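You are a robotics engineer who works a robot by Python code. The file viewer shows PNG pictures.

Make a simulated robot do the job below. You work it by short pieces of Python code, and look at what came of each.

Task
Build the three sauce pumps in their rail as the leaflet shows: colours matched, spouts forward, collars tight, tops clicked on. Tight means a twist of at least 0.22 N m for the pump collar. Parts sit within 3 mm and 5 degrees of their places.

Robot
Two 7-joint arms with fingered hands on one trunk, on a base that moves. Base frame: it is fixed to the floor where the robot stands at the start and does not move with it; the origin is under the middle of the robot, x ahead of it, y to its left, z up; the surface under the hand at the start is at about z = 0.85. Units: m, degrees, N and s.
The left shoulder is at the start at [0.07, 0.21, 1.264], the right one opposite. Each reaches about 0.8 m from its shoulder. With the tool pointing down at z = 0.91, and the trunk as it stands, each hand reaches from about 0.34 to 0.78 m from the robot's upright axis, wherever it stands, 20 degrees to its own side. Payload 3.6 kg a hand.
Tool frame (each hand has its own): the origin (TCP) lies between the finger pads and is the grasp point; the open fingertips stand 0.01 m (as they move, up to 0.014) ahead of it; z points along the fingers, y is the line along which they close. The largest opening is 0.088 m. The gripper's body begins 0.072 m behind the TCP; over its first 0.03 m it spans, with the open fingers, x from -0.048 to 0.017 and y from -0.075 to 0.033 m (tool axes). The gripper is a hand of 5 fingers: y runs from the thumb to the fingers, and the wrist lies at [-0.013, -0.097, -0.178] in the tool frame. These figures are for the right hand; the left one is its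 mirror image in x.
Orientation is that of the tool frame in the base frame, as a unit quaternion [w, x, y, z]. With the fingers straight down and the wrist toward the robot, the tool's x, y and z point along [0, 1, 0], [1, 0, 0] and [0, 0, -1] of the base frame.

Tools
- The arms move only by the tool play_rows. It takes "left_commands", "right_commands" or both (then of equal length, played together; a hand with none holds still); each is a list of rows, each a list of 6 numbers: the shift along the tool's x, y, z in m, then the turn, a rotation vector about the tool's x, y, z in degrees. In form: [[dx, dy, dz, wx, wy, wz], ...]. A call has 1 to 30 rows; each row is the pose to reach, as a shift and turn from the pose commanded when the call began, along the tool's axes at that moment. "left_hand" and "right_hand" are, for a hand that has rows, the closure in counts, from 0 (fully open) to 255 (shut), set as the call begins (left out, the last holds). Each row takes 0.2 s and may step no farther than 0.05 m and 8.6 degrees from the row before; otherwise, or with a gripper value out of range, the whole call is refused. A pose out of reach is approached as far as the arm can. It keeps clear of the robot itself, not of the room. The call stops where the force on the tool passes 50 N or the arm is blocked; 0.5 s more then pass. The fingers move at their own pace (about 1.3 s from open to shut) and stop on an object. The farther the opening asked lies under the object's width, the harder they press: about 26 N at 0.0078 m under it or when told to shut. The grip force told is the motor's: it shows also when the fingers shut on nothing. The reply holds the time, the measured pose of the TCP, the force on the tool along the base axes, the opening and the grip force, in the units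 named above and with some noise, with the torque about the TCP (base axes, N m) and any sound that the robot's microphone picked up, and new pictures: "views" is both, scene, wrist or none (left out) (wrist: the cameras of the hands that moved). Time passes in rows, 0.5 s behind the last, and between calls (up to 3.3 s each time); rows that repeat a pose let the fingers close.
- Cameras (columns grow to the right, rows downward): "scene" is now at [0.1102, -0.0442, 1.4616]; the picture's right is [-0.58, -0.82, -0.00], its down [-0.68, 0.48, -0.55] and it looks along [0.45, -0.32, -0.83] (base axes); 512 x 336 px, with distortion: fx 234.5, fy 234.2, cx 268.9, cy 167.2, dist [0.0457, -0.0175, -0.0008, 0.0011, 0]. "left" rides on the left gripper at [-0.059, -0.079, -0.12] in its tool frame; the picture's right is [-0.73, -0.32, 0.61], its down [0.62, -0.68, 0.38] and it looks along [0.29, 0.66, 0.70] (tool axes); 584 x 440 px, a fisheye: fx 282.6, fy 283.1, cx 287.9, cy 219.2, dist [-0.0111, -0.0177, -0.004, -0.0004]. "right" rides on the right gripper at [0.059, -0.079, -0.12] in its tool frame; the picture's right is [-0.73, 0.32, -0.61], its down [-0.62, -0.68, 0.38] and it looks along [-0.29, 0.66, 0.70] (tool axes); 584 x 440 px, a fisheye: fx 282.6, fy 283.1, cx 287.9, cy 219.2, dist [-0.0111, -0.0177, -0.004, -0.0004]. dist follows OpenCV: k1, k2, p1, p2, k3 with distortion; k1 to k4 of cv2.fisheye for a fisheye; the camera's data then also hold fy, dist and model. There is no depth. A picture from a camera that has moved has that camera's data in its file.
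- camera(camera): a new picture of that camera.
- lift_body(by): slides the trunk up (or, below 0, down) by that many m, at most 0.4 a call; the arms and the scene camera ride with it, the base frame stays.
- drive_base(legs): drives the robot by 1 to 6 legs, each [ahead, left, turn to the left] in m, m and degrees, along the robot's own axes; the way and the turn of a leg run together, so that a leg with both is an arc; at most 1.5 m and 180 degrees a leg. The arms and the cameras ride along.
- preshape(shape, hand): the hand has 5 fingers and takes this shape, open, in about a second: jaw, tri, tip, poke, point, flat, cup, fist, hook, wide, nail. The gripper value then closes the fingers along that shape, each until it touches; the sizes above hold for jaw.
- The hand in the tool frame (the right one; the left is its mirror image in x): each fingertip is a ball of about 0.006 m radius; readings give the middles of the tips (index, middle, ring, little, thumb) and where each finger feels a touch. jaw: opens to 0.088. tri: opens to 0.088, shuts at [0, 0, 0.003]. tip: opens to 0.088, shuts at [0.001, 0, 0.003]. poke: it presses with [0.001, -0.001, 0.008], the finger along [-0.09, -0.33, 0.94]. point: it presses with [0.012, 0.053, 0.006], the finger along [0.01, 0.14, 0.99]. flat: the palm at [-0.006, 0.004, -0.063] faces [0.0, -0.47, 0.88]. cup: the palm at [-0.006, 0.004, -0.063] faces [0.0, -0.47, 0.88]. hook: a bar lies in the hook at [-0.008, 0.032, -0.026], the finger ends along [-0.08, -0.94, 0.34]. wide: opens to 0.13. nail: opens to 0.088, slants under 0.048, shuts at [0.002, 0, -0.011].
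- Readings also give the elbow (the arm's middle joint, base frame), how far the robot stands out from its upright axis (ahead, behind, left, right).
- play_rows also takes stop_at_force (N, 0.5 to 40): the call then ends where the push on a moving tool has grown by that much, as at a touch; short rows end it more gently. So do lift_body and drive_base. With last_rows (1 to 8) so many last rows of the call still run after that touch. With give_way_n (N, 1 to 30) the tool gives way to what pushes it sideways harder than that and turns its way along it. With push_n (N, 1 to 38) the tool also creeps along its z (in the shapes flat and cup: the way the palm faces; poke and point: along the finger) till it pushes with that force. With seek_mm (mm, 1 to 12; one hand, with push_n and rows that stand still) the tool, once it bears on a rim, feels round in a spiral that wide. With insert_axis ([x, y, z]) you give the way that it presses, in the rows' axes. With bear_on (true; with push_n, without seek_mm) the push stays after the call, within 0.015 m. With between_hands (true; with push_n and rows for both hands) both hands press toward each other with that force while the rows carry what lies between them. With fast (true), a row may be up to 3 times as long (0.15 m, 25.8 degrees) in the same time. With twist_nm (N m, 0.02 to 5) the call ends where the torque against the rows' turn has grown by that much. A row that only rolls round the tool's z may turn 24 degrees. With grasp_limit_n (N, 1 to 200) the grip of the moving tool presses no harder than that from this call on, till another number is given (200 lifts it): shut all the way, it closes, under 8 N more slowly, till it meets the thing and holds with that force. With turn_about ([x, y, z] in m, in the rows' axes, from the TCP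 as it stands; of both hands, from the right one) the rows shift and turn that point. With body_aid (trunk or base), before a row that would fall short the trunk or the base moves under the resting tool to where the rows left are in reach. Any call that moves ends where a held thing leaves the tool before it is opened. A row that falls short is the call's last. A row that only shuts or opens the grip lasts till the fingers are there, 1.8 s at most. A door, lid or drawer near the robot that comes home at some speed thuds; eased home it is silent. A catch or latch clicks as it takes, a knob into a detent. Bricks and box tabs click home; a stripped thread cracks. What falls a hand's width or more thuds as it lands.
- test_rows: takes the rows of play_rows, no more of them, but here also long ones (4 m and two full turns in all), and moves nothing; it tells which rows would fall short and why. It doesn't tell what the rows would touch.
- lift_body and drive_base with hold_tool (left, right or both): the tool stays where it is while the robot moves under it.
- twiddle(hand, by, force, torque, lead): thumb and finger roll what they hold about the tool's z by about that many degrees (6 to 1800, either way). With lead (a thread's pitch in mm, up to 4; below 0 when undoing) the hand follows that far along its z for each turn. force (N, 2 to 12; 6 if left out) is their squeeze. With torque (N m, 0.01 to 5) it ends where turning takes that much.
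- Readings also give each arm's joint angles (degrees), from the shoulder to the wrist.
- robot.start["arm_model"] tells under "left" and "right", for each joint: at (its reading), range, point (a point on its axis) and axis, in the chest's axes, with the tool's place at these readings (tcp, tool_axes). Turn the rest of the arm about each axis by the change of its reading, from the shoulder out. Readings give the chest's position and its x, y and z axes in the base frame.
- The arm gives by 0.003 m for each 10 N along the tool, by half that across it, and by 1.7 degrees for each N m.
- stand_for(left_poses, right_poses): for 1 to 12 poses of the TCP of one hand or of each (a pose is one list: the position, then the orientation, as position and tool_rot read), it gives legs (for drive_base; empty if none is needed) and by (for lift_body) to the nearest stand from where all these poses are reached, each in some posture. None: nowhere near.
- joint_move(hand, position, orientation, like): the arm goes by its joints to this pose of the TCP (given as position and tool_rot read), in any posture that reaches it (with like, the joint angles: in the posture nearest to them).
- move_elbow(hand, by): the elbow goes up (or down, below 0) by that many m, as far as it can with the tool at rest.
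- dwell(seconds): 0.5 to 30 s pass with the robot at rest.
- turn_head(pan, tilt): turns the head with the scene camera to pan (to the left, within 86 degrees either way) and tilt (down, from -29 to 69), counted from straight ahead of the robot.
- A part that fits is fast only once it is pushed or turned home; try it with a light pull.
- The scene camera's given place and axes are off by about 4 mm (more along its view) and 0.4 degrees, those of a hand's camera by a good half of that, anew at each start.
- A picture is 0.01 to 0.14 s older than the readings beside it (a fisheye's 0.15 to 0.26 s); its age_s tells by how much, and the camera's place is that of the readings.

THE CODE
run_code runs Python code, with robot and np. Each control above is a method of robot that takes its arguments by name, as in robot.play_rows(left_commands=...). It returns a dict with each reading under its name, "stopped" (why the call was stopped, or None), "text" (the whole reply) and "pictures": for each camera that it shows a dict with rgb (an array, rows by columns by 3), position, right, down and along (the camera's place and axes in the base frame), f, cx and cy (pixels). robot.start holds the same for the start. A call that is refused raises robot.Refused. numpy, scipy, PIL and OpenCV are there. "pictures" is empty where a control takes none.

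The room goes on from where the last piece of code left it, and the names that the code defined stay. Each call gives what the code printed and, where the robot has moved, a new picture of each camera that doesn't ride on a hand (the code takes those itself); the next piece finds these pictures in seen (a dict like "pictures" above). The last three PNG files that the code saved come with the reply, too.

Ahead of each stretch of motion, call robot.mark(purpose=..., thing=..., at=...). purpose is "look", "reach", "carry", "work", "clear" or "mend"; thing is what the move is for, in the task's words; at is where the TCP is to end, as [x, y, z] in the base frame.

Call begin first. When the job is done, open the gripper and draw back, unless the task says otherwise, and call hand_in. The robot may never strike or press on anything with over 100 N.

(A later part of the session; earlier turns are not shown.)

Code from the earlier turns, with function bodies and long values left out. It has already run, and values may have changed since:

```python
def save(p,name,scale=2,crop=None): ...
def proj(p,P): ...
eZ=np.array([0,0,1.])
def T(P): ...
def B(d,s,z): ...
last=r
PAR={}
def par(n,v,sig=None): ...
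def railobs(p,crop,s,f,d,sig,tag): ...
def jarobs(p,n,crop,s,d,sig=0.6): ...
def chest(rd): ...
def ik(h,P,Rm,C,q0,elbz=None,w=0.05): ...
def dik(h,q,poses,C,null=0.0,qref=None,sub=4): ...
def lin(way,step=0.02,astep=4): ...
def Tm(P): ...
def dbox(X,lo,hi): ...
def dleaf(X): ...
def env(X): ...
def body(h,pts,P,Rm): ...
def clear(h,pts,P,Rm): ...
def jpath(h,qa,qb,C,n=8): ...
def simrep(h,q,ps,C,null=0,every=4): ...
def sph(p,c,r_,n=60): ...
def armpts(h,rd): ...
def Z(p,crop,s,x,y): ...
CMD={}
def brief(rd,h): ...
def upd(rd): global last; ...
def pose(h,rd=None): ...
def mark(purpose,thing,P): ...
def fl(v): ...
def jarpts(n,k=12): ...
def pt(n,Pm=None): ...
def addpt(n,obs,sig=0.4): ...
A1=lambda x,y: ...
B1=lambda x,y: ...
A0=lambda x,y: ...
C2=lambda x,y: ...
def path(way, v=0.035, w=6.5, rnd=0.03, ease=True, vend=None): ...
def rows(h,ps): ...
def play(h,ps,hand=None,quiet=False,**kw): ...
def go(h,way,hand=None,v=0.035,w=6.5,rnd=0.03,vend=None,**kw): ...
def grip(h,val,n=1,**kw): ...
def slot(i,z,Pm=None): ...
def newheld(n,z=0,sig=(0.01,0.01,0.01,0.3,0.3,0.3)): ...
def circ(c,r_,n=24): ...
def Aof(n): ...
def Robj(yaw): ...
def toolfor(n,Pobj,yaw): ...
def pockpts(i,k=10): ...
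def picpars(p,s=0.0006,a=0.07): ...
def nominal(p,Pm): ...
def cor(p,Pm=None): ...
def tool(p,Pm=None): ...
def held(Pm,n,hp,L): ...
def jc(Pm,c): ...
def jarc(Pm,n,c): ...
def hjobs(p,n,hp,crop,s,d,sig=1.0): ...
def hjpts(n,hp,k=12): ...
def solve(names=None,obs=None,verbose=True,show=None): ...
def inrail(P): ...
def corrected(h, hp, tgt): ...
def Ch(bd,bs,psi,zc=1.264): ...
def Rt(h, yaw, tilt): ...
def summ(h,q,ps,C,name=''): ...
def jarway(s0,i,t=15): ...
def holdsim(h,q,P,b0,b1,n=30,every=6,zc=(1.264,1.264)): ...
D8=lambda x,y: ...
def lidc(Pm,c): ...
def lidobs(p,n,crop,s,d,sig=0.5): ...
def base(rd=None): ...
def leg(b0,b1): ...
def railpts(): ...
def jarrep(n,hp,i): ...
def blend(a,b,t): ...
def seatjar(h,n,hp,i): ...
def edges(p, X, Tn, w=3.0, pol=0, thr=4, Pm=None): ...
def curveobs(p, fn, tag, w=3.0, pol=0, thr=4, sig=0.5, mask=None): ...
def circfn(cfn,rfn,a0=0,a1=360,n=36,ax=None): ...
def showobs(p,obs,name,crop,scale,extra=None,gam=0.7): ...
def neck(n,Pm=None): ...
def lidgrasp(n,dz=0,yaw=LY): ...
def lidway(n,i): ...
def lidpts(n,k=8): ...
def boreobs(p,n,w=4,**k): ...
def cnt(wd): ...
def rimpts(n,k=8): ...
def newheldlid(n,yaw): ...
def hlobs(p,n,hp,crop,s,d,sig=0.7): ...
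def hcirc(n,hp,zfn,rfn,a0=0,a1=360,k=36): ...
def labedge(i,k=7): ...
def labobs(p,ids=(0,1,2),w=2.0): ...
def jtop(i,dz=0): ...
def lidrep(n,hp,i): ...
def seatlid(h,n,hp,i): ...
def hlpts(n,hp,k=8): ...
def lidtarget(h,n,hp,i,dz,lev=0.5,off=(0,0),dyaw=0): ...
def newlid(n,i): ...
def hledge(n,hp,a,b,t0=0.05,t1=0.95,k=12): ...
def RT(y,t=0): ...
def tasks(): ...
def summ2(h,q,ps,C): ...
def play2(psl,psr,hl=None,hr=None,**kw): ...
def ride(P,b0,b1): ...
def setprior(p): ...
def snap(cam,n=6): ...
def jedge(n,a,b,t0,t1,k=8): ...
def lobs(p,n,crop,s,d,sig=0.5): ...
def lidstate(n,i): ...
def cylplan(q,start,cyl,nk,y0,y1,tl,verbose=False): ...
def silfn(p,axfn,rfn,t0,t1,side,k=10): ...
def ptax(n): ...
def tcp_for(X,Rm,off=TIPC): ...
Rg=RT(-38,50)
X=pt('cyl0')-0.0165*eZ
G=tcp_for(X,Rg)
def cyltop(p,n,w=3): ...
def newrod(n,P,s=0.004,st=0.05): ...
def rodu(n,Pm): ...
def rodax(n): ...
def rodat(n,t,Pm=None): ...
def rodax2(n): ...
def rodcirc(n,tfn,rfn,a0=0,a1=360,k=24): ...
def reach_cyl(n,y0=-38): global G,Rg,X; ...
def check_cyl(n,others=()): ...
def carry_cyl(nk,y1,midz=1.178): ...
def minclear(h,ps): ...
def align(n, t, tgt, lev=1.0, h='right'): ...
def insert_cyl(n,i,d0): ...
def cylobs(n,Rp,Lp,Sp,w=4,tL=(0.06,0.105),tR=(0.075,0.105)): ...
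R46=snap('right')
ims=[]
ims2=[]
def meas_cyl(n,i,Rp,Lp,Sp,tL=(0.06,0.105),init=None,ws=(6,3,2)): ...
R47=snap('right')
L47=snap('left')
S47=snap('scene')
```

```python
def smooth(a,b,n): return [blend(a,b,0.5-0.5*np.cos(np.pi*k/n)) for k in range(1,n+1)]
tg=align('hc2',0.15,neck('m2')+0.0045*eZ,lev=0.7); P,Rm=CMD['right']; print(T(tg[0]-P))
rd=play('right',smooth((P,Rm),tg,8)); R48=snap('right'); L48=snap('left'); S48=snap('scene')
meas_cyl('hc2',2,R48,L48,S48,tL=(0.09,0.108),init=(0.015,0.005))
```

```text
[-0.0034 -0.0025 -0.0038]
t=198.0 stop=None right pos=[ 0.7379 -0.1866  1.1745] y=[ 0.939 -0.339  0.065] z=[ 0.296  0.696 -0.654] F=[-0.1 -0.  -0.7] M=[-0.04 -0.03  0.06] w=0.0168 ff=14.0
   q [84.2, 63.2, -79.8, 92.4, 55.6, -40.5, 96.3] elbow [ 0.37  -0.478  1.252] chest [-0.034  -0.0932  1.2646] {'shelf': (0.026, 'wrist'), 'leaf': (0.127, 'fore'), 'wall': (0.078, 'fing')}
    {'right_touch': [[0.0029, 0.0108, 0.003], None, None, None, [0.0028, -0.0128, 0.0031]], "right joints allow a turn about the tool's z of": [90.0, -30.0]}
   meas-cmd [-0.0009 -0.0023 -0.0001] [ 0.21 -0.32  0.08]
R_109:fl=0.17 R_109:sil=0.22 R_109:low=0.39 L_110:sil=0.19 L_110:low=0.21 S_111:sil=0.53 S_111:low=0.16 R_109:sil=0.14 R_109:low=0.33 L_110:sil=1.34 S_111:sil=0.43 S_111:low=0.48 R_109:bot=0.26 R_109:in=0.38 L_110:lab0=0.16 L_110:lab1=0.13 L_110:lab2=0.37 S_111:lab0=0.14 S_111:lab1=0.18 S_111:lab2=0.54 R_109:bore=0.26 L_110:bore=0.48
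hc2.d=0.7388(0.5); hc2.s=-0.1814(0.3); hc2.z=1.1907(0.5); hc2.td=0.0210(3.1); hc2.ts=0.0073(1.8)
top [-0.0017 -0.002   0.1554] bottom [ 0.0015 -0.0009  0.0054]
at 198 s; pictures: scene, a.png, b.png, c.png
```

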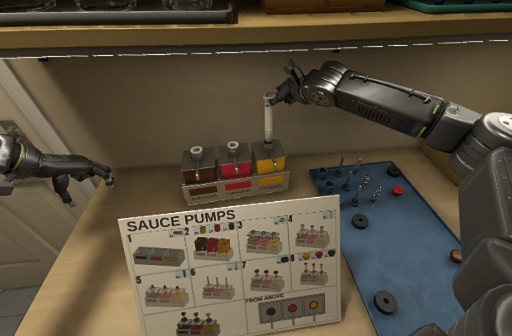

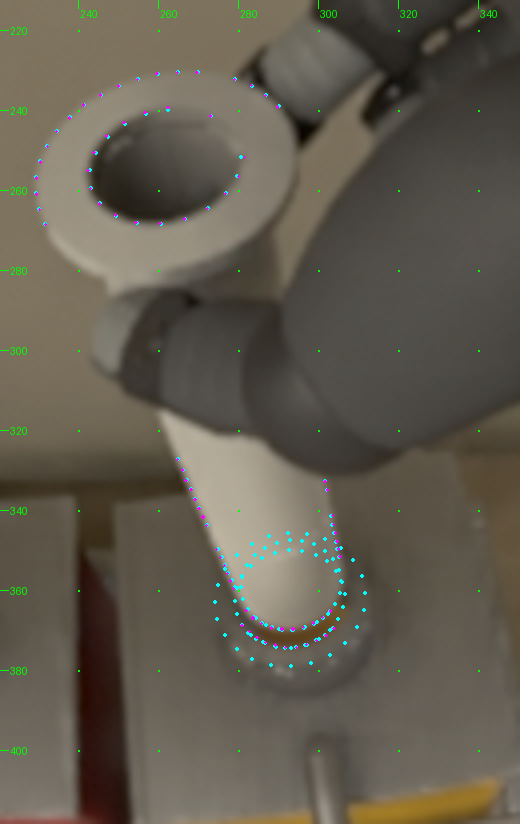

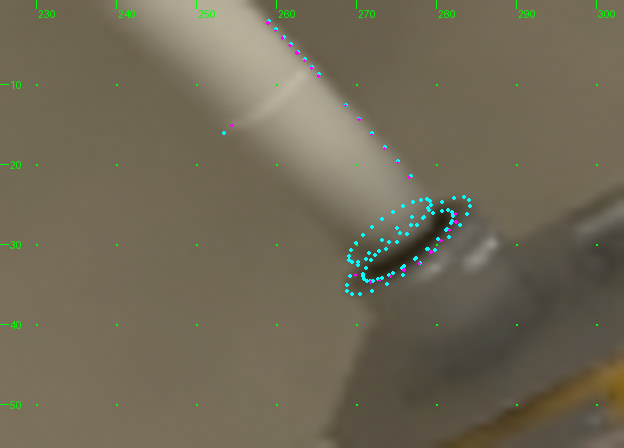

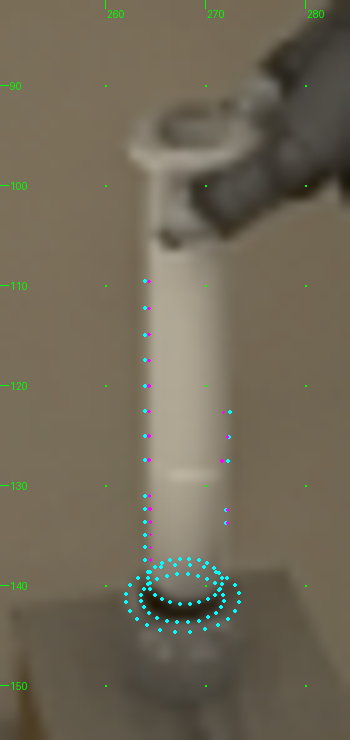

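```python
ok=insert_cyl('hc2',2,B(-0.0010,0.0001,0))
if ok:
    mark('clear','cylinder',CMD['right'][0]); rd=grip('right',cnt(0.05),2)
R49=snap('right'); L49=snap('left'); S49=snap('scene')
save(R49,'a.png',4,(180,200,430,420)); save(L49,'b.png',5,(170,0,350,160)); save(S49,'c.png',8,(320,130,420,240))
```

```text
t=199.2 stop=stopped in row 4 (right hand): the force on the tool changed by as much as was asked; the commanded pose now lies on the row's line, as far along as the tool got right pos=[ 0.7368 -0.184   1.172 ] y=[ 0.939 -0.339  0.065] z=[ 0.296  0.696 -0.654] F=[0.5 0.4 0.6] M=[-0.02 -0.02 -0.01] w=0.0168 ff=14.2
   q [83.8, 63.3, -79.6, 92.8, 55.0, -40.5, 96.9] elbow [ 0.367 -0.477  1.253] chest [-0.034  -0.0932  1.2646] {'shelf': (0.027, 'wrist'), 'leaf': (0.125, 'fore'), 'wall': (0.079, 'fing')}
    {'right_touch': [[0.0032, 0.0107, 0.0038], None, None, None, [0.0033, -0.0134, 0.0026]], "right joints allow a turn about the tool's z of": [90.0, -30.0], 'stopped in row 4 (right hand)': "the force on the tool changed by as much as was asked; the commanded pose now lies on the row's line, as far along as the tool got"}
   meas-cmd [0. 0. 0.] [0. 0. 0.]
at 199 s; pictures: scene, a.png, b.png, c.png
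```

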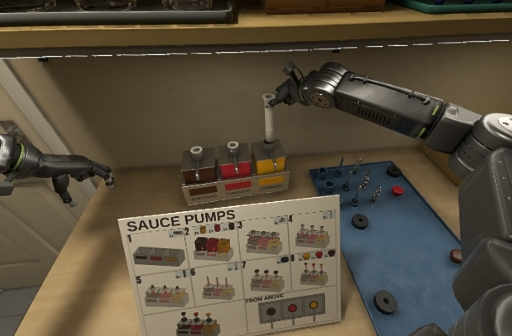

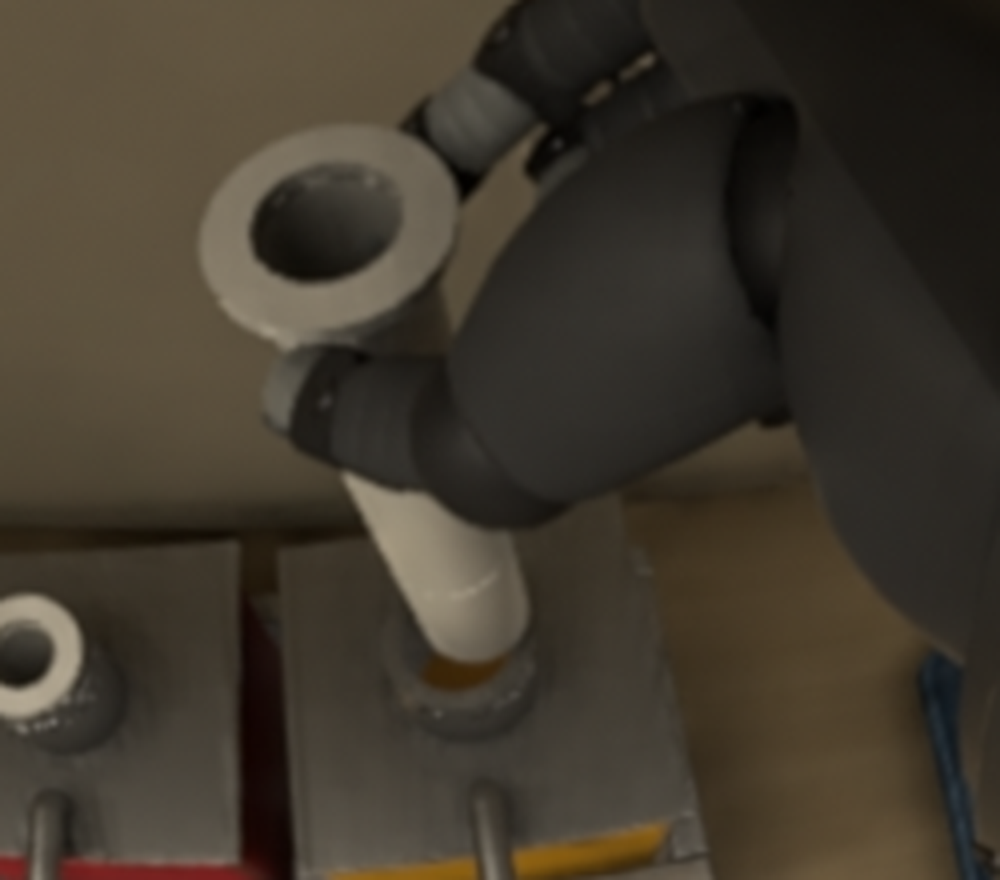

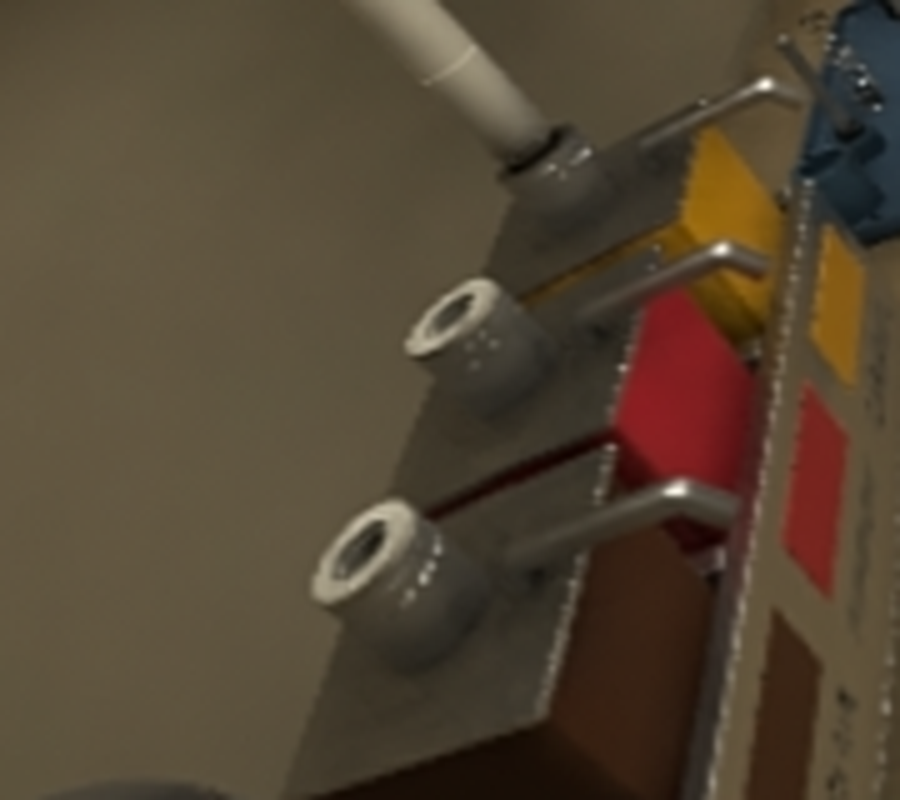

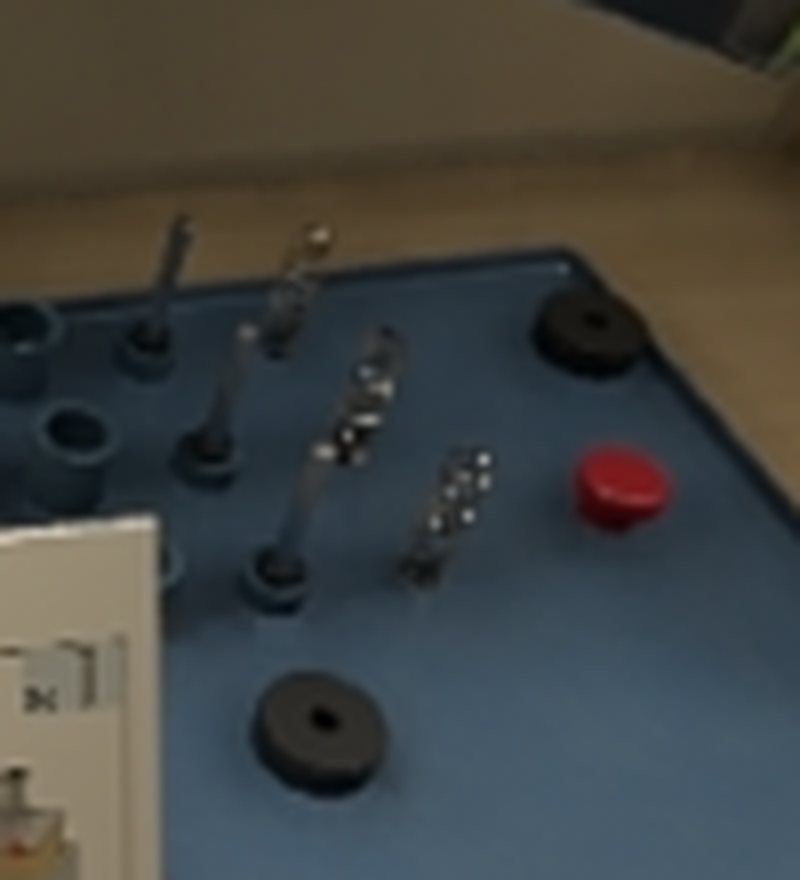

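```python
meas_cyl('hc2',2,R49,L49,S49,tL=(0.09,0.108),init=(0.04,-0.01))
print(last['right_fingertips'])
```

```text
R_112:fl=0.13 R_112:low=0.54 L_113:sil=0.27 L_113:low=0.23 S_114:sil=0.18 S_114:low=0.35 R_112:sil=0.15 R_112:low=0.32 L_113:sil=0.37 L_113:low=0.22 S_114:sil=0.14 S_114:low=0.24 R_112:bot=0.36 R_112:in=0.31 L_113:lab0=0.19 L_113:lab1=0.15 L_113:lab2=0.34 S_114:lab0=0.12 S_114:lab1=0.17 S_114:lab2=0.54 R_112:bore=0.15 L_113:bore=0.41
hc2.d=0.7369(0.5); hc2.s=-0.1802(0.3); hc2.z=1.1886(0.5); hc2.td=0.0555(3.1); hc2.ts=-0.0310(1.8)
top [-0.0035 -0.0009  0.1532] bottom [ 0.0048 -0.0055  0.0035]
[[0.0032, 0.0126, 0.0042], [-0.007, -0.0009, -0.0491], [-0.0213, -0.004, -0.0549], [-0.0309, -0.0042, -0.06], [0.0024, -0.0163, 0.0022]]
at 199 s; pictures: a.png, b.png, c.png
```

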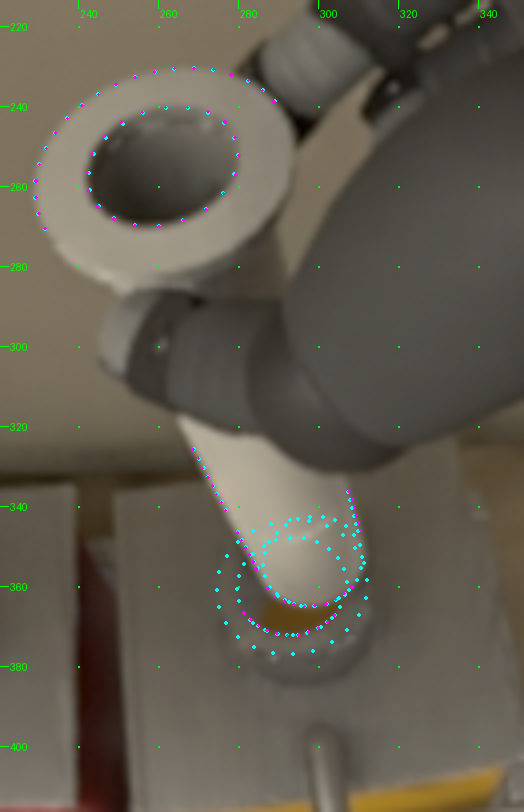

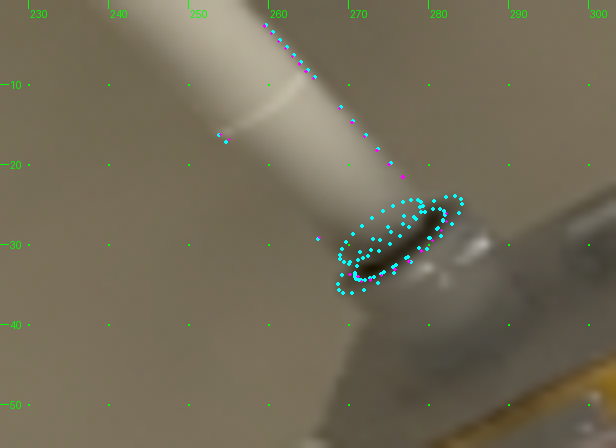

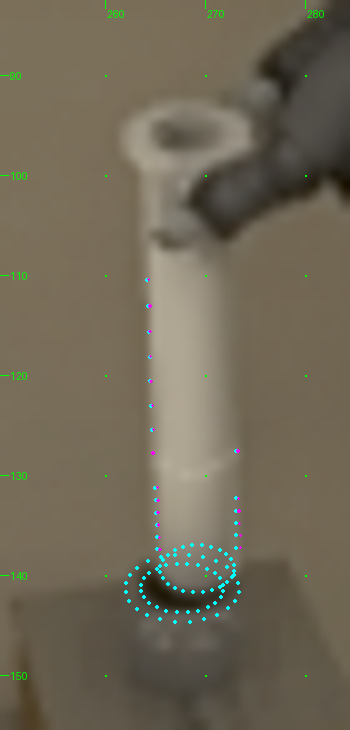

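```python
tg=align('hc2',0.15,neck('m2')+0.004*eZ,lev=0.8); P,Rm=CMD['right']; print(T(tg[0]-P))
mark('mend','cylinder',neck('m2')+0.015*eZ)
rd=play('right',smooth((P,Rm),tg,8)); R50=snap('right'); L50=snap('left'); S50=snap('scene')
meas_cyl('hc2',2,R50,L50,S50,tL=(0.09,0.108),init=(0.01,0.0))
```

```text
[0.0011 0.0022 0.0007]
t=201.0 stop=None right pos=[ 0.7391 -0.1841  1.1724] y=[ 0.94  -0.34   0.014] z=[ 0.266  0.71  -0.652] F=[ 0.6  0.3 -0.3] M=[-0.01  0.02 -0.01] w=0.0168 ff=14.3
   q [84.4, 62.4, -79.4, 90.9, 59.8, -41.6, 94.5] elbow [ 0.368 -0.474  1.253] chest [-0.0339 -0.0932  1.2646] {'shelf': (0.024, 'wrist'), 'leaf': (0.129, 'fore'), 'wall': (0.077, 'fing')}
    {'right_touch': [[0.0033, 0.0114, 0.003], None, None, None, [0.0031, -0.013, 0.0034]], "right joints allow a turn about the tool's z of": [90.0, -30.0]}
   meas-cmd [ 0.0012 -0.0023 -0.0003] [-0.18  0.1  -0.02]
R_115:fl=0.19 R_115:sil=0.19 R_115:low=0.53 L_116:sil=0.13 L_116:low=0.07 S_117:sil=0.70 R_115:sil=0.12 R_115:low=0.30 L_116:sil=0.96 L_116:low=0.51 S_117:sil=0.04 S_117:low=0.03 R_115:bot=0.36 R_115:in=0.29 L_116:lab0=0.17 L_116:lab1=0.14 L_116:lab2=0.36 S_117:lab0=0.11 S_117:lab1=0.14 S_117:lab2=0.55 R_115:bore=0.33 L_116:bore=0.82
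hc2.d=0.7403(0.5); hc2.s=-0.1797(0.3); hc2.z=1.1896(0.6); hc2.td=-0.0151(3.1); hc2.ts=0.0238(1.8)
top [-0.0001 -0.0003  0.1542] bottom [-0.0024  0.0032  0.0042]
at 201 s; pictures: scene, a.png, b.png, c.png
```

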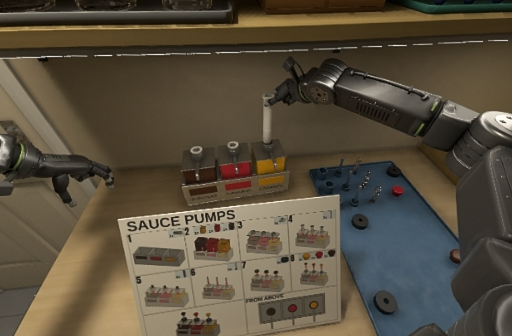

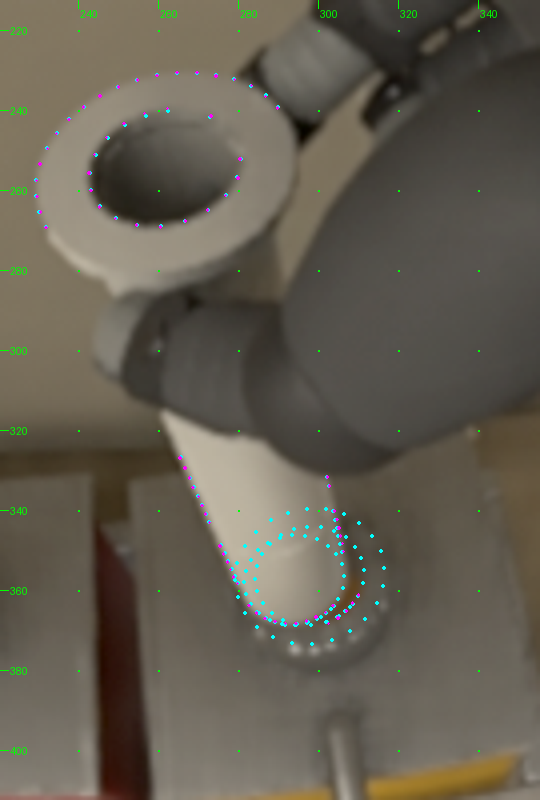

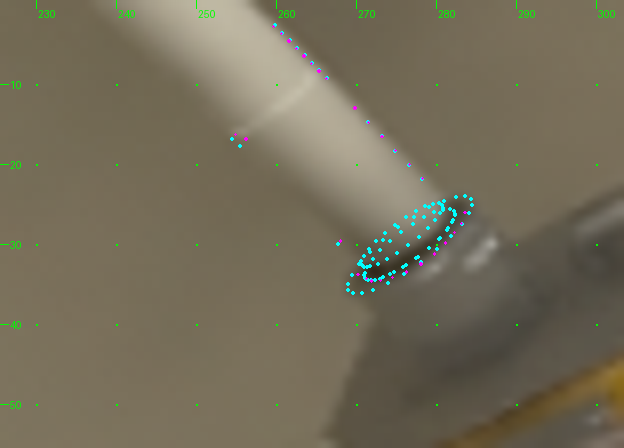

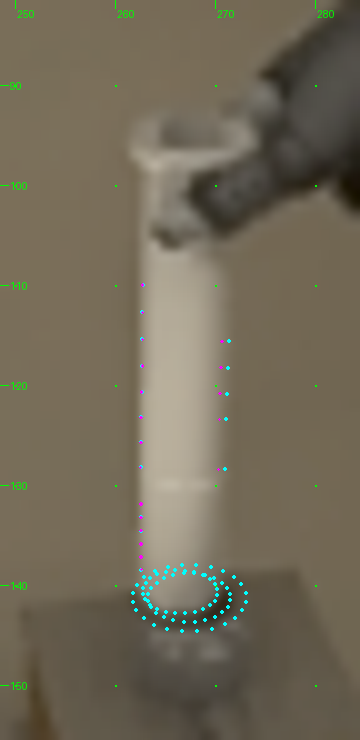

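```python
tg=align('hc2',0.15,neck('m2')+0.0048*eZ,lev=0.8); P,Rm=CMD['right']; print(T(tg[0]-P))
rd=play('right',smooth((P,Rm),tg,6)); R51=snap('right'); L51=snap('left'); S51=snap('scene')
meas_cyl('hc2',2,R51,L51,S51,tL=(0.09,0.108),init=(0.0,0.0))
```

```text
[ 0.0008 -0.0007  0.0006]
t=202.6 stop=None right pos=[ 0.7398 -0.1848  1.1727] y=[ 0.94  -0.34   0.029] z=[ 0.273  0.698 -0.662] F=[-0.1 -0.4 -0.2] M=[ 0.02 -0.01 -0.01] w=0.0168 ff=13.9
   q [84.5, 62.4, -79.5, 91.0, 58.8, -41.8, 94.4] elbow [ 0.368 -0.474  1.253] chest [-0.0339 -0.0932  1.2646] {'shelf': (0.024, 'wrist'), 'leaf': (0.129, 'fore'), 'wall': (0.076, 'fing')}
    {'right_touch': [[0.002, 0.0109, 0.0025], None, None, None, [0.0028, -0.0138, 0.0028]], "right joints allow a turn about the tool's z of": [90.0, -30.0]}
   meas-cmd [ 0.0011 -0.0023 -0.0006] [-0.13  0.22 -0.02]
R_118:fl=0.14 R_118:sil=0.34 R_118:low=0.62 L_119:sil=0.25 L_119:low=0.18 S_120:low=0.36 R_118:sil=0.17 R_118:low=0.35 L_119:sil=1.17 L_119:low=0.15 S_120:sil=0.14 S_120:low=0.05 R_118:bot=0.26 R_118:in=0.49 L_119:lab0=0.18 L_119:lab1=0.14 L_119:lab2=0.35 S_120:lab0=0.11 S_120:lab1=0.14 S_120:lab2=0.54 R_118:bore=0.69 L_119:bore=0.70
hc2.d=0.7413(0.5); hc2.s=-0.1803(0.3); hc2.z=1.1893(0.6); hc2.td=-0.0042(3.1); hc2.ts=0.0046(1.8)
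top [ 0.0008 -0.001   0.1539] bottom [ 0.0002 -0.0003  0.0039]
at 203 s; pictures: scene, a.png, b.png, c.png
```

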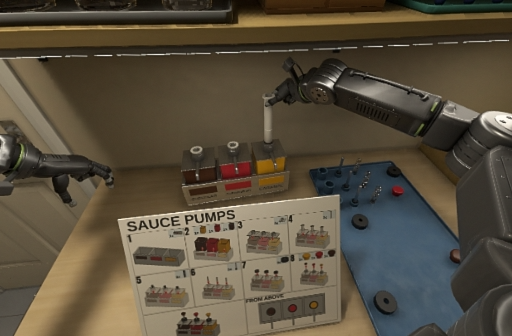

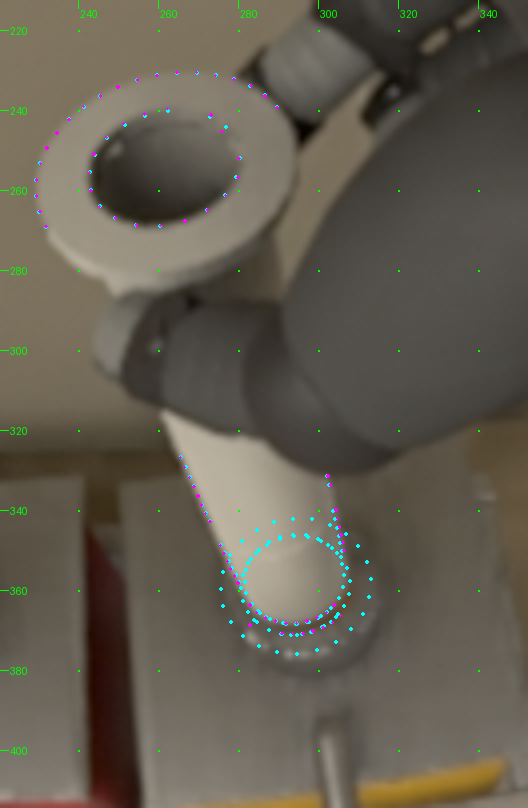

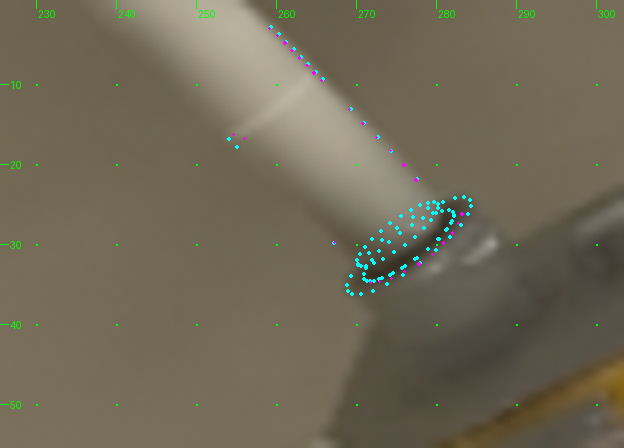

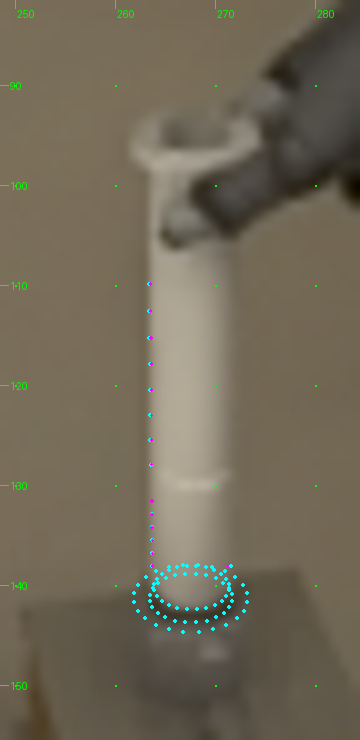

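```python
mark('carry','cylinder',neck('m2')+0.012*eZ)
ok=insert_cyl('hc2',2,B(0,-0.0002,0))
if ok:
    mark('clear','cylinder',CMD['right'][0]); rd=grip('right',cnt(0.05),2)
R52=snap('right'); L52=snap('left'); S52=snap('scene')
save(R52,'a.png',4,(180,200,430,420)); save(L52,'b.png',5,(170,0,350,160)); save(S52,'c.png',8,(320,130,420,240))
```

```text
t=204.6 stop=None right pos=[ 0.7385 -0.1848  1.1549] y=[ 0.939 -0.342  0.029] z=[ 0.275  0.699 -0.66 ] F=[-0.7 -0.3 -0.2] M=[0.   0.02 0.02] w=0.0168 ff=13.7
   q [82.1, 62.5, -79.6, 91.2, 56.4, -39.9, 96.1] elbow [ 0.368 -0.476  1.244] chest [-0.0339 -0.0932  1.2646] {'shelf': (0.042, 'wrist'), 'leaf': (0.117, 'fore'), 'wall': (0.077, 'fing')}
    {'right_touch': [[0.0014, 0.0107, 0.0028], None, None, None, [0.0033, -0.0126, 0.0039]], "right joints allow a turn about the tool's z of": [90.0, -30.0]}
   meas-cmd [-0.0002 -0.0021  0.0015] [-0.02  0.18 -0.14]
t=206.8 stop=None right pos=[ 0.7388 -0.183   1.0447] y=[ 0.941 -0.339  0.029] z=[ 0.272  0.701 -0.66 ] F=[-0.2 -0.1  0.3] M=[ 0.   -0.01 -0.01] w=0.0168 ff=14.8
   q [70.2, 60.1, -82.0, 87.2, 40.6, -28.4, 107.9] elbow [ 0.37  -0.467  1.205] chest [-0.0339 -0.0942  1.2608] {'shelf': (0.139, 'fore'), 'leaf': (0.057, 'fore'), 'wall': (0.077, 'fing')}
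    {'right_touch': [[0.0023, 0.0108, 0.003], None, None, None, [0.0032, -0.0125, 0.0029]], "right joints allow a turn about the tool's z of": [100.0, -100.0]}
   meas-cmd [ 0.0009 -0.0014  0.0002] [0.05 0.19 0.05]
t=208.7 stop=None right pos=[ 0.7388 -0.1831  1.0446] y=[ 0.94  -0.34   0.029] z=[ 0.273  0.698 -0.662] F=[0.3 0.  0.2] M=[ 0.02 -0.05  0.02] w=0.0507 ff=0.1
   q [70.2, 60.1, -82.0, 87.2, 40.7, -28.5, 107.9] elbow [ 0.37  -0.467  1.205] chest [-0.0339 -0.0941  1.2607] {'shelf': (0.139, 'fore'), 'leaf': (0.057, 'fore'), 'wall': (0.077, 'fing')}
    {'left_mean force': [0.24, 0.03, -0.08], 'right_mean force': [0.02, 0.02, 0.24], "right joints allow a turn about the tool's z of": [100.0, -100.0]}
   meas-cmd [ 0.0009 -0.0015  0.0001] [-0.13  0.22 -0.02]
at 209 s; pictures: scene, a.png, b.png, c.png
```

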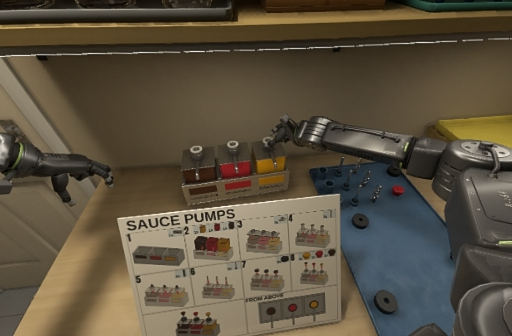

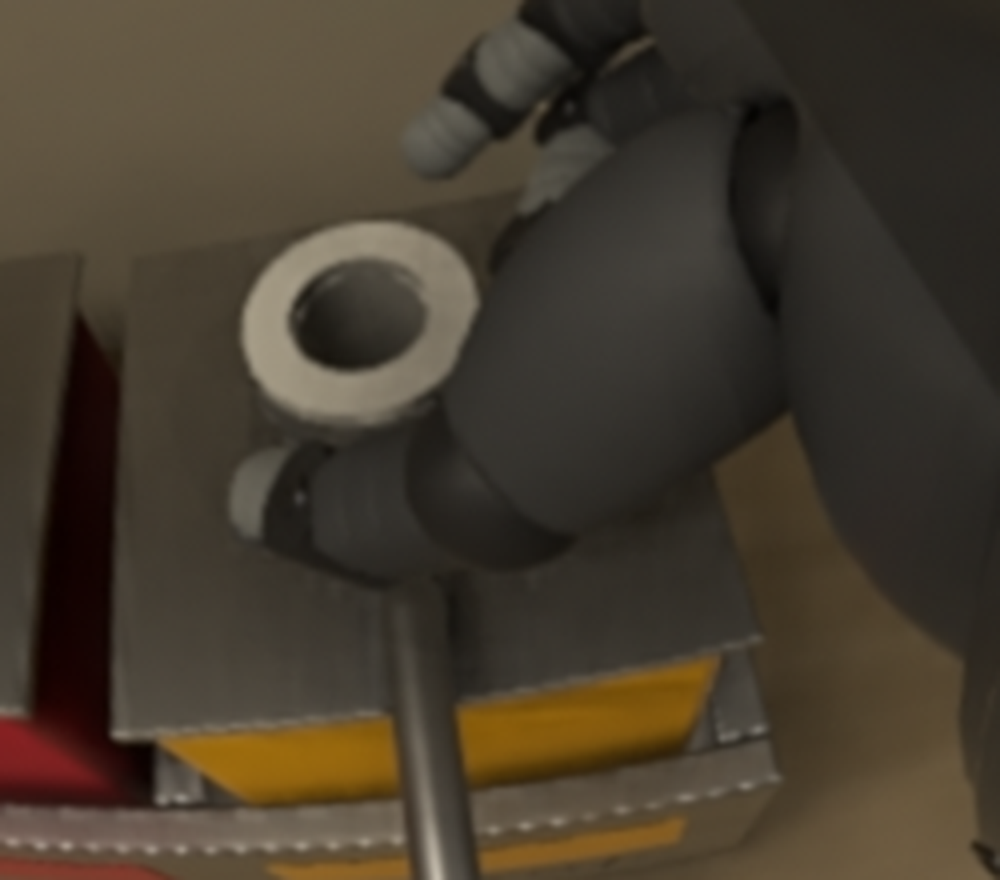

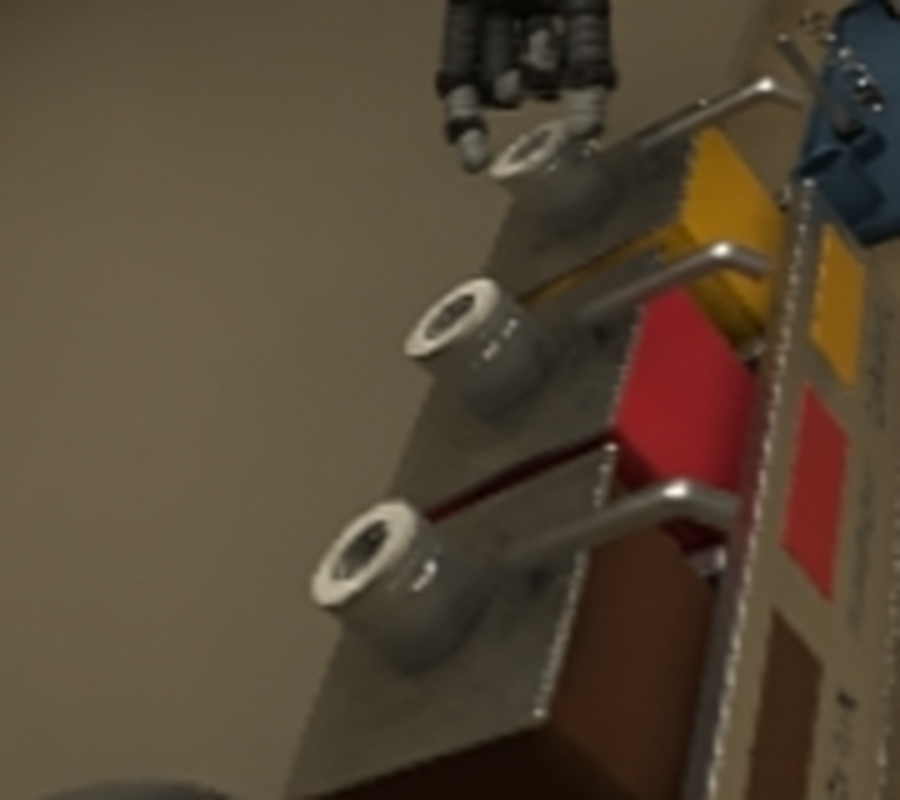

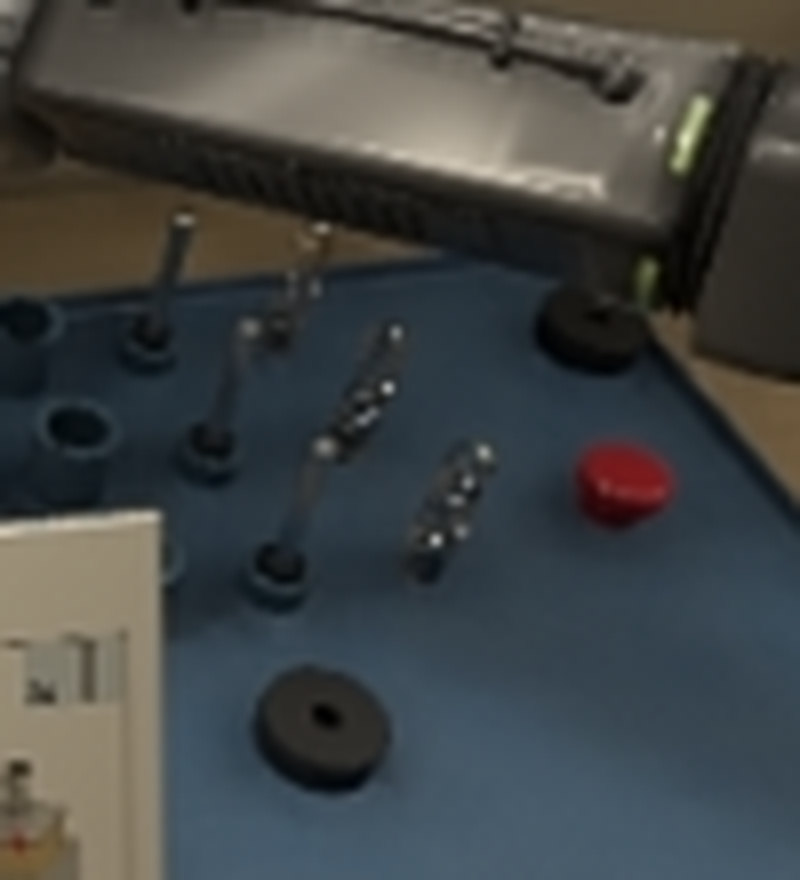

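```python
for n,v in(('sp0',(0.598,-0.513)),('sp1',(0.666,-0.512)),('sp2',(0.736,-0.511))):
    par(n+'.d',v[0],0.004); par(n+'.s',v[1],0.004); par(n+'.z',0.923,0.004)
C=chest(last)
def smallplan(q,start,n,nk,y0,y1,tl,dz,L,verbose=False):
    G=pt(n)-dz*eZ; Rg=RT(y0,tl); pre=G+0.04*eZ; f=simrep if verbose else summ
    hi=pre.copy(); hi[2]=1.03; hi=hi+0.1*(start[0]-hi)*[1,1,0]
    q=f('right',q,lin([start,(start[0]+0.035*eZ+0.1*(G-start[0])*[1,1,0],start[1]),(hi,Rg),(pre,Rg),(G,Rg)]),C)
    N=neck(nk); Rn=RT(y1,tl); top=N+(L-dz+0.012)*eZ; mid=G*0.7+top*0.3; mid[2]=top[2]-0.01
    q=f('right',q,lin([(G,Rg),(G+0.1*eZ,Rg),(mid,blend((G,Rg),(top,Rn),0.3)[1]),(top,Rn),(N+0.012*eZ,Rn)]),C)
    return q,(N+0.012*eZ,Rn)
for y0,y1s,tl in((-15,(15,10,5),20),(-30,(10,0,-5),20),(-5,(20,15,10),25)):
    print(y0,y1s,tl); q=np.array(last['right_joint angles']); st=CMD['right']
    for i in range(3): q,st=smallplan(q,st,'sp%d'%i,'m%d'%i,y0,y1s[i],tl,0.01,0.07)
showobs(S52,[],'c.png',(335,145,395,215),12,np.vstack([circ(pt('sp%d'%i)-dz*eZ,0.007,10) for i in range(3) for dz in(0,0.069)]+[pt('pl%d'%i) for i in range(3)]))
```

```text
-15 (15, 10, 5) 20
 err 0.0 minmargin [93. 50. 43. 46. 64. 46. 65.] elb 83 {'shelf': (0.108, 'wrist'), 'leaf': (0.066, 'fore'), 'wall': (0.083, 'fing')} end [  67.   91. -104.   83.  100.  -12.   26.] [ 0.25 -0.56  1.25]
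 err 0.0 minmargin [ 83.  43.  45.  41.  67.  24. 112.] elb 52 {'shelf': (0.037, 'wrist'), 'leaf': (0.047, 'upper'), 'wall': (0.077, 'fing')} end [ 82.  20. -83.  52.  72. -48.  45.] [ 0.44 -0.26  1.22]
 err 0.0 minmargin [ 86.  46.  58.  54.  50.  29. 117.] elb 56 {'shelf': (0.07, 'fore'), 'leaf': (0.051, 'upper'), 'wall': (0.078, 'fing')} end [ 58.  79. -88.  64. 114. -20.  10.] [ 0.3  -0.53  1.22]
 err 0.0 minmargin [ 84.  60.  58.  56.  54.  26. 122.] elb 66 {'shelf': (0.041, 'wrist'), 'leaf': (0.056, 'fore'), 'wall': (0.067, 'fing')} end [ 80.  37. -82.  66.  71. -49.  48.] [ 0.43 -0.35  1.22]
 err 0.0 minmargin [ 87.  62.  66.  28.  48.  29. 126.] elb 30 {'shelf': (0.071, 'fore'), 'leaf': (0.065, 'fore'), 'wall': (0.067, 'fing')} end [ 57.  58. -69.  30. 116. -35.  -9.] [ 0.36 -0.46  1.17]
 err 0.0 minmargin [ 85.  74.  66.  33.  51.  27. 128.] elb 35 {'shelf': (0.047, 'wrist'), 'leaf': (0.083, 'fore'), 'wall': (0.063, 'fing')} end [ 79.  51. -81.  72.  75. -47.  44.] [ 0.4  -0.42  1.22]
-30 (10, 0, -5) 20
 err 0.0 minmargin [ 94.  49.  45.  42. 102.  40.  65.] elb 89 {'shelf': (0.106, 'wrist'), 'leaf': (0.066, 'fore'), 'wall': (0.083, 'fing')} end [  66.   92. -102.   90.   46.  -20.   91.] [ 0.24 -0.56  1.25]
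 err 0.0 minmargin [84. 43. 47. 37. 96. 19. 86.] elb 55 {'shelf': (0.036, 'wrist'), 'leaf': (0.044, 'upper'), 'wall': (0.078, 'fing')} end [ 81.  20. -81.  55.  65. -50.  54.] [ 0.44 -0.26  1.22]
 err 0.0 minmargin [87. 46. 57. 49. 95. 25. 99.] elb 58 {'shelf': (0.072, 'wrist'), 'leaf': (0.047, 'upper'), 'wall': (0.079, 'fing')} end [ 60.  80. -90.  73.  67. -21.  68.] [ 0.29 -0.54  1.22]
 err 0.0 minmargin [ 86.  59.  57.  51.  92.  20. 104.] elb 70 {'shelf': (0.04, 'wrist'), 'leaf': (0.051, 'fore'), 'wall': (0.07, 'fing')} end [ 79.  36. -80.  70.  59. -54.  64.] [ 0.43 -0.35  1.21]
 err 0.0 minmargin [ 89.  62.  68.  44.  76.  25. 108.] elb 46 {'shelf': (0.072, 'wrist'), 'leaf': (0.059, 'fore'), 'wall': (0.07, 'fing')} end [ 58.  65. -79.  46.  88. -27.  38.] [ 0.35 -0.49  1.18]
 err 0.0 minmargin [ 87.  73.  68.  48.  79.  22. 111.] elb 50 {'shelf': (0.047, 'wrist'), 'leaf': (0.076, 'fore'), 'wall': (0.067, 'fing')} end [ 77.  51. -79.  76.  62. -52.  61.] [ 0.4  -0.42  1.22]
-5 (20, 15, 10) 25
 err 0.0 minmargin [92. 51. 37. 49.  5. 47. 65.] elb 73 {'shelf': (0.114, 'wrist'), 'leaf': (0.066, 'fore'), 'wall': (0.083, 'fing')} end [  71.   88. -110.   73.  159.  -21.  -35.] [ 0.26 -0.56  1.24]
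 err 0.0 minmargin [ 83.  44.  38.  46.  14.  31. 124.] elb 49 {'shelf': (0.045, 'wrist'), 'leaf': (0.047, 'upper'), 'wall': (0.076, 'fing')} end [ 82.  21. -83.  49.  85. -44.  33.] [ 0.44 -0.26  1.22]
 err 0.0 minmargin [ 86.  47.  63.  50.  19.  34. 131.] elb 52 {'shelf': (0.073, 'fore'), 'leaf': (0.051, 'upper'), 'wall': (0.077, 'fing')} end [ 52.  75. -81.  52. 145. -32. -27.] [ 0.31 -0.52  1.2 ]
 err 0.0 minmargin [ 84.  60.  63.  53.  22.  31. 134.] elb 55 {'shelf': (0.05, 'wrist'), 'leaf': (0.058, 'fore'), 'wall': (0.066, 'fing')} end [ 80.  37. -83.  63.  84. -44.  35.] [ 0.43 -0.35  1.22]
 err 0.042 minmargin [ 87.  63.  65.  19.  36.  30. 138.] elb 21 {'shelf': (0.074, 'fore'), 'leaf': (0.066, 'fore'), 'wall': (0.066, 'fing')} end [ 56.  56. -65.  22. 128. -44. -29.] [ 0.37 -0.45  1.16]
 err 0.027 minmargin [ 86.  74.  66.  12.  36.  27. 140.] elb 14 {'shelf': (0.054, 'wrist'), 'leaf': (0.086, 'fore'), 'wall': (0.061, 'fing')} end [ 78.  51. -81.  68.  88. -44.  31.] [ 0.4  -0.42  1.22]
at 209 s; pictures: c.png
```

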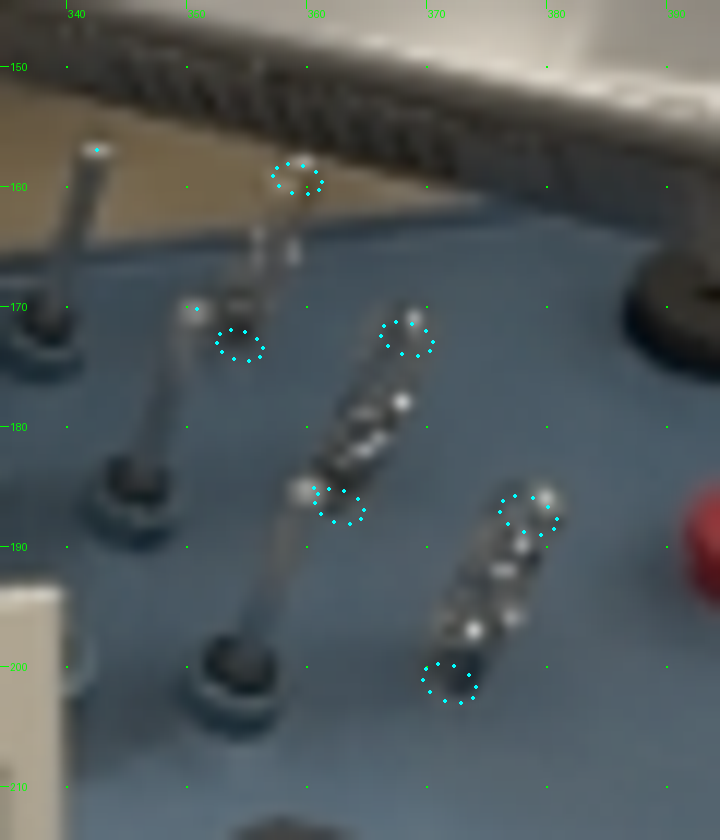

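```python
for n,v in(('sp0',(0.6012,-0.514)),('sp1',(0.671,-0.5126)),('sp2',(0.7422,-0.511))):
    par(n+'.d',v[0],0.003); par(n+'.s',v[1],0.003); par(n+'.z',0.923,0.003)
def reach_small(n,y0,tl,hover,dz=0.01,bias=(0.0004,0.0015,0.0015),clearz=1.04):
    global X,G,Rg
    P,Rm=CMD['right']; Rg=RT(y0,tl); X=pt(n)-dz*eZ; G=tcp_for(X,Rg,np.array([0,-0.001,0.0037]))+B(*bias)
    pre=G+max(hover,0.03)*eZ; up=P+0.03*eZ+0.1*(G-P)*[1,1,0]; m=pre.copy(); m[2]=clearz-0.04; m=m+0.08*(P-m)*[1,1,0]
    w=[(P,Rm),(up,Rm),(P*0.45+G*0.55+(clearz+0.03-(P*0.45+G*0.55)[2])*eZ,blend((P,Rm),(G,Rg),0.55)[1]),(m,Rg),(pre,Rg)]
    if hover<0.03: w.append((G+hover*eZ,Rg))
    return path(w,v=0.035,w=6.5,rnd=0.03,vend=0.005)
ps=reach_small('sp0',-30,20,0.032); q=simrep('right',np.array(last['right_joint angles']),ps,chest(last),every=2); mc=minclear('right',ps); print(mc)
if mc[0]>0.015 and mc[1]<0.002 and mc[2]>5:
    mark('reach','spring',G); rd=play('right',ps,cnt(0.045))
    R53=snap('right'); S53=snap('scene'); save(R53,'a.png',2)
    showobs(R53,[],'b.png',(190,150,370,370),5,np.vstack([circ(pt('sp%d'%i)-dz*eZ,0.007,10) for i in range(3) for dz in(0,0.069)]+[pt('pl%d'%i) for i in range(3)]))
```

```text
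[ 0.733 -0.193  1.055] [ 71.  62. -82.  89.  43. -28. 107.] 0.0 [ 0.37 -0.47  1.21] {'shelf': (0.133, 'fore'), 'leaf': (0.065, 'fore'), 'wall': (0.083, 'fing')}
[ 0.713 -0.244  1.074] [ 75.  71. -84.  95.  50. -31. 100.] 0.0 [ 0.34 -0.51  1.23] {'shelf': (0.115, 'wrist'), 'leaf': (0.091, 'fore'), 'wall': (0.104, 'fing')}
[ 0.687 -0.307  1.072] [ 77.  80. -86. 100.  56. -35.  92.] 0.0 [ 0.3  -0.53  1.24] {'shelf': (0.1, 'wrist'), 'leaf': (0.102, 'wrist'), 'wall': (0.131, 'fing')}
[ 0.661 -0.369  1.066] [ 77.  87. -86. 102.  61. -39.  84.] 0.0 [ 0.27 -0.55  1.25] {'shelf': (0.092, 'wrist'), 'leaf': (0.122, 'wrist'), 'wall': (0.158, 'fing')}
[ 0.638 -0.425  1.035] [ 75.  92. -89. 101.  60. -38.  80.] 0.0 [ 0.25 -0.56  1.26] {'shelf': (0.113, 'wrist'), 'leaf': (0.135, 'wrist'), 'wall': (0.182, 'fing')}
[ 0.616 -0.48   1.003] [ 72.  96. -92.  99.  59. -36.  77.] 0.0 [ 0.23 -0.57  1.26] {'shelf': (0.14, 'wrist'), 'leaf': (0.144, 'cam'), 'wall': (0.205, 'fing')}
[ 0.604 -0.509  0.959] [ 69.  95. -97.  94.  56. -27.  79.] 0.0 [ 0.23 -0.57  1.26] {'shelf': (0.183, 'wrist'), 'leaf': (0.157, 'cam'), 'wall': (0.217, 'fing')}
[ 0.602 -0.514  0.95 ] [ 68.  95. -98.  93.  56. -25.  80.] 0.0 [ 0.23 -0.57  1.26] {'shelf': (0.191, 'fore'), 'leaf': (0.161, 'cam'), 'wall': (0.219, 'fing')}
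(0.065, np.float64(5.360006111579949e-05), np.float64(41.988050574994276))
t=213.1 stop=None right pos=[ 0.6019 -0.5147  0.9509] y=[ 0.866 -0.501 -0.002] z=[ 0.167  0.293 -0.941] F=[-0.7  0.1 -0.2] M=[0.01 0.   0.03] w=0.0443 ff=0.0
   q [62.6, 95.1, -92.1, 93.8, 55.5, -25.6, 80.2] elbow [ 0.231 -0.572  1.261] chest [-0.0345 -0.0935  1.2606] {'shelf': (0.188, 'fore'), 'leaf': (0.162, 'cam'), 'wall': (0.219, 'fing')}
    {"right joints allow a turn about the tool's z of": [110.0, -10.0]}
   meas-cmd [ 0.     -0.0007  0.0009] [-0.2   0.23 -0.04]
at 213 s; pictures: scene, a.png, b.png
```

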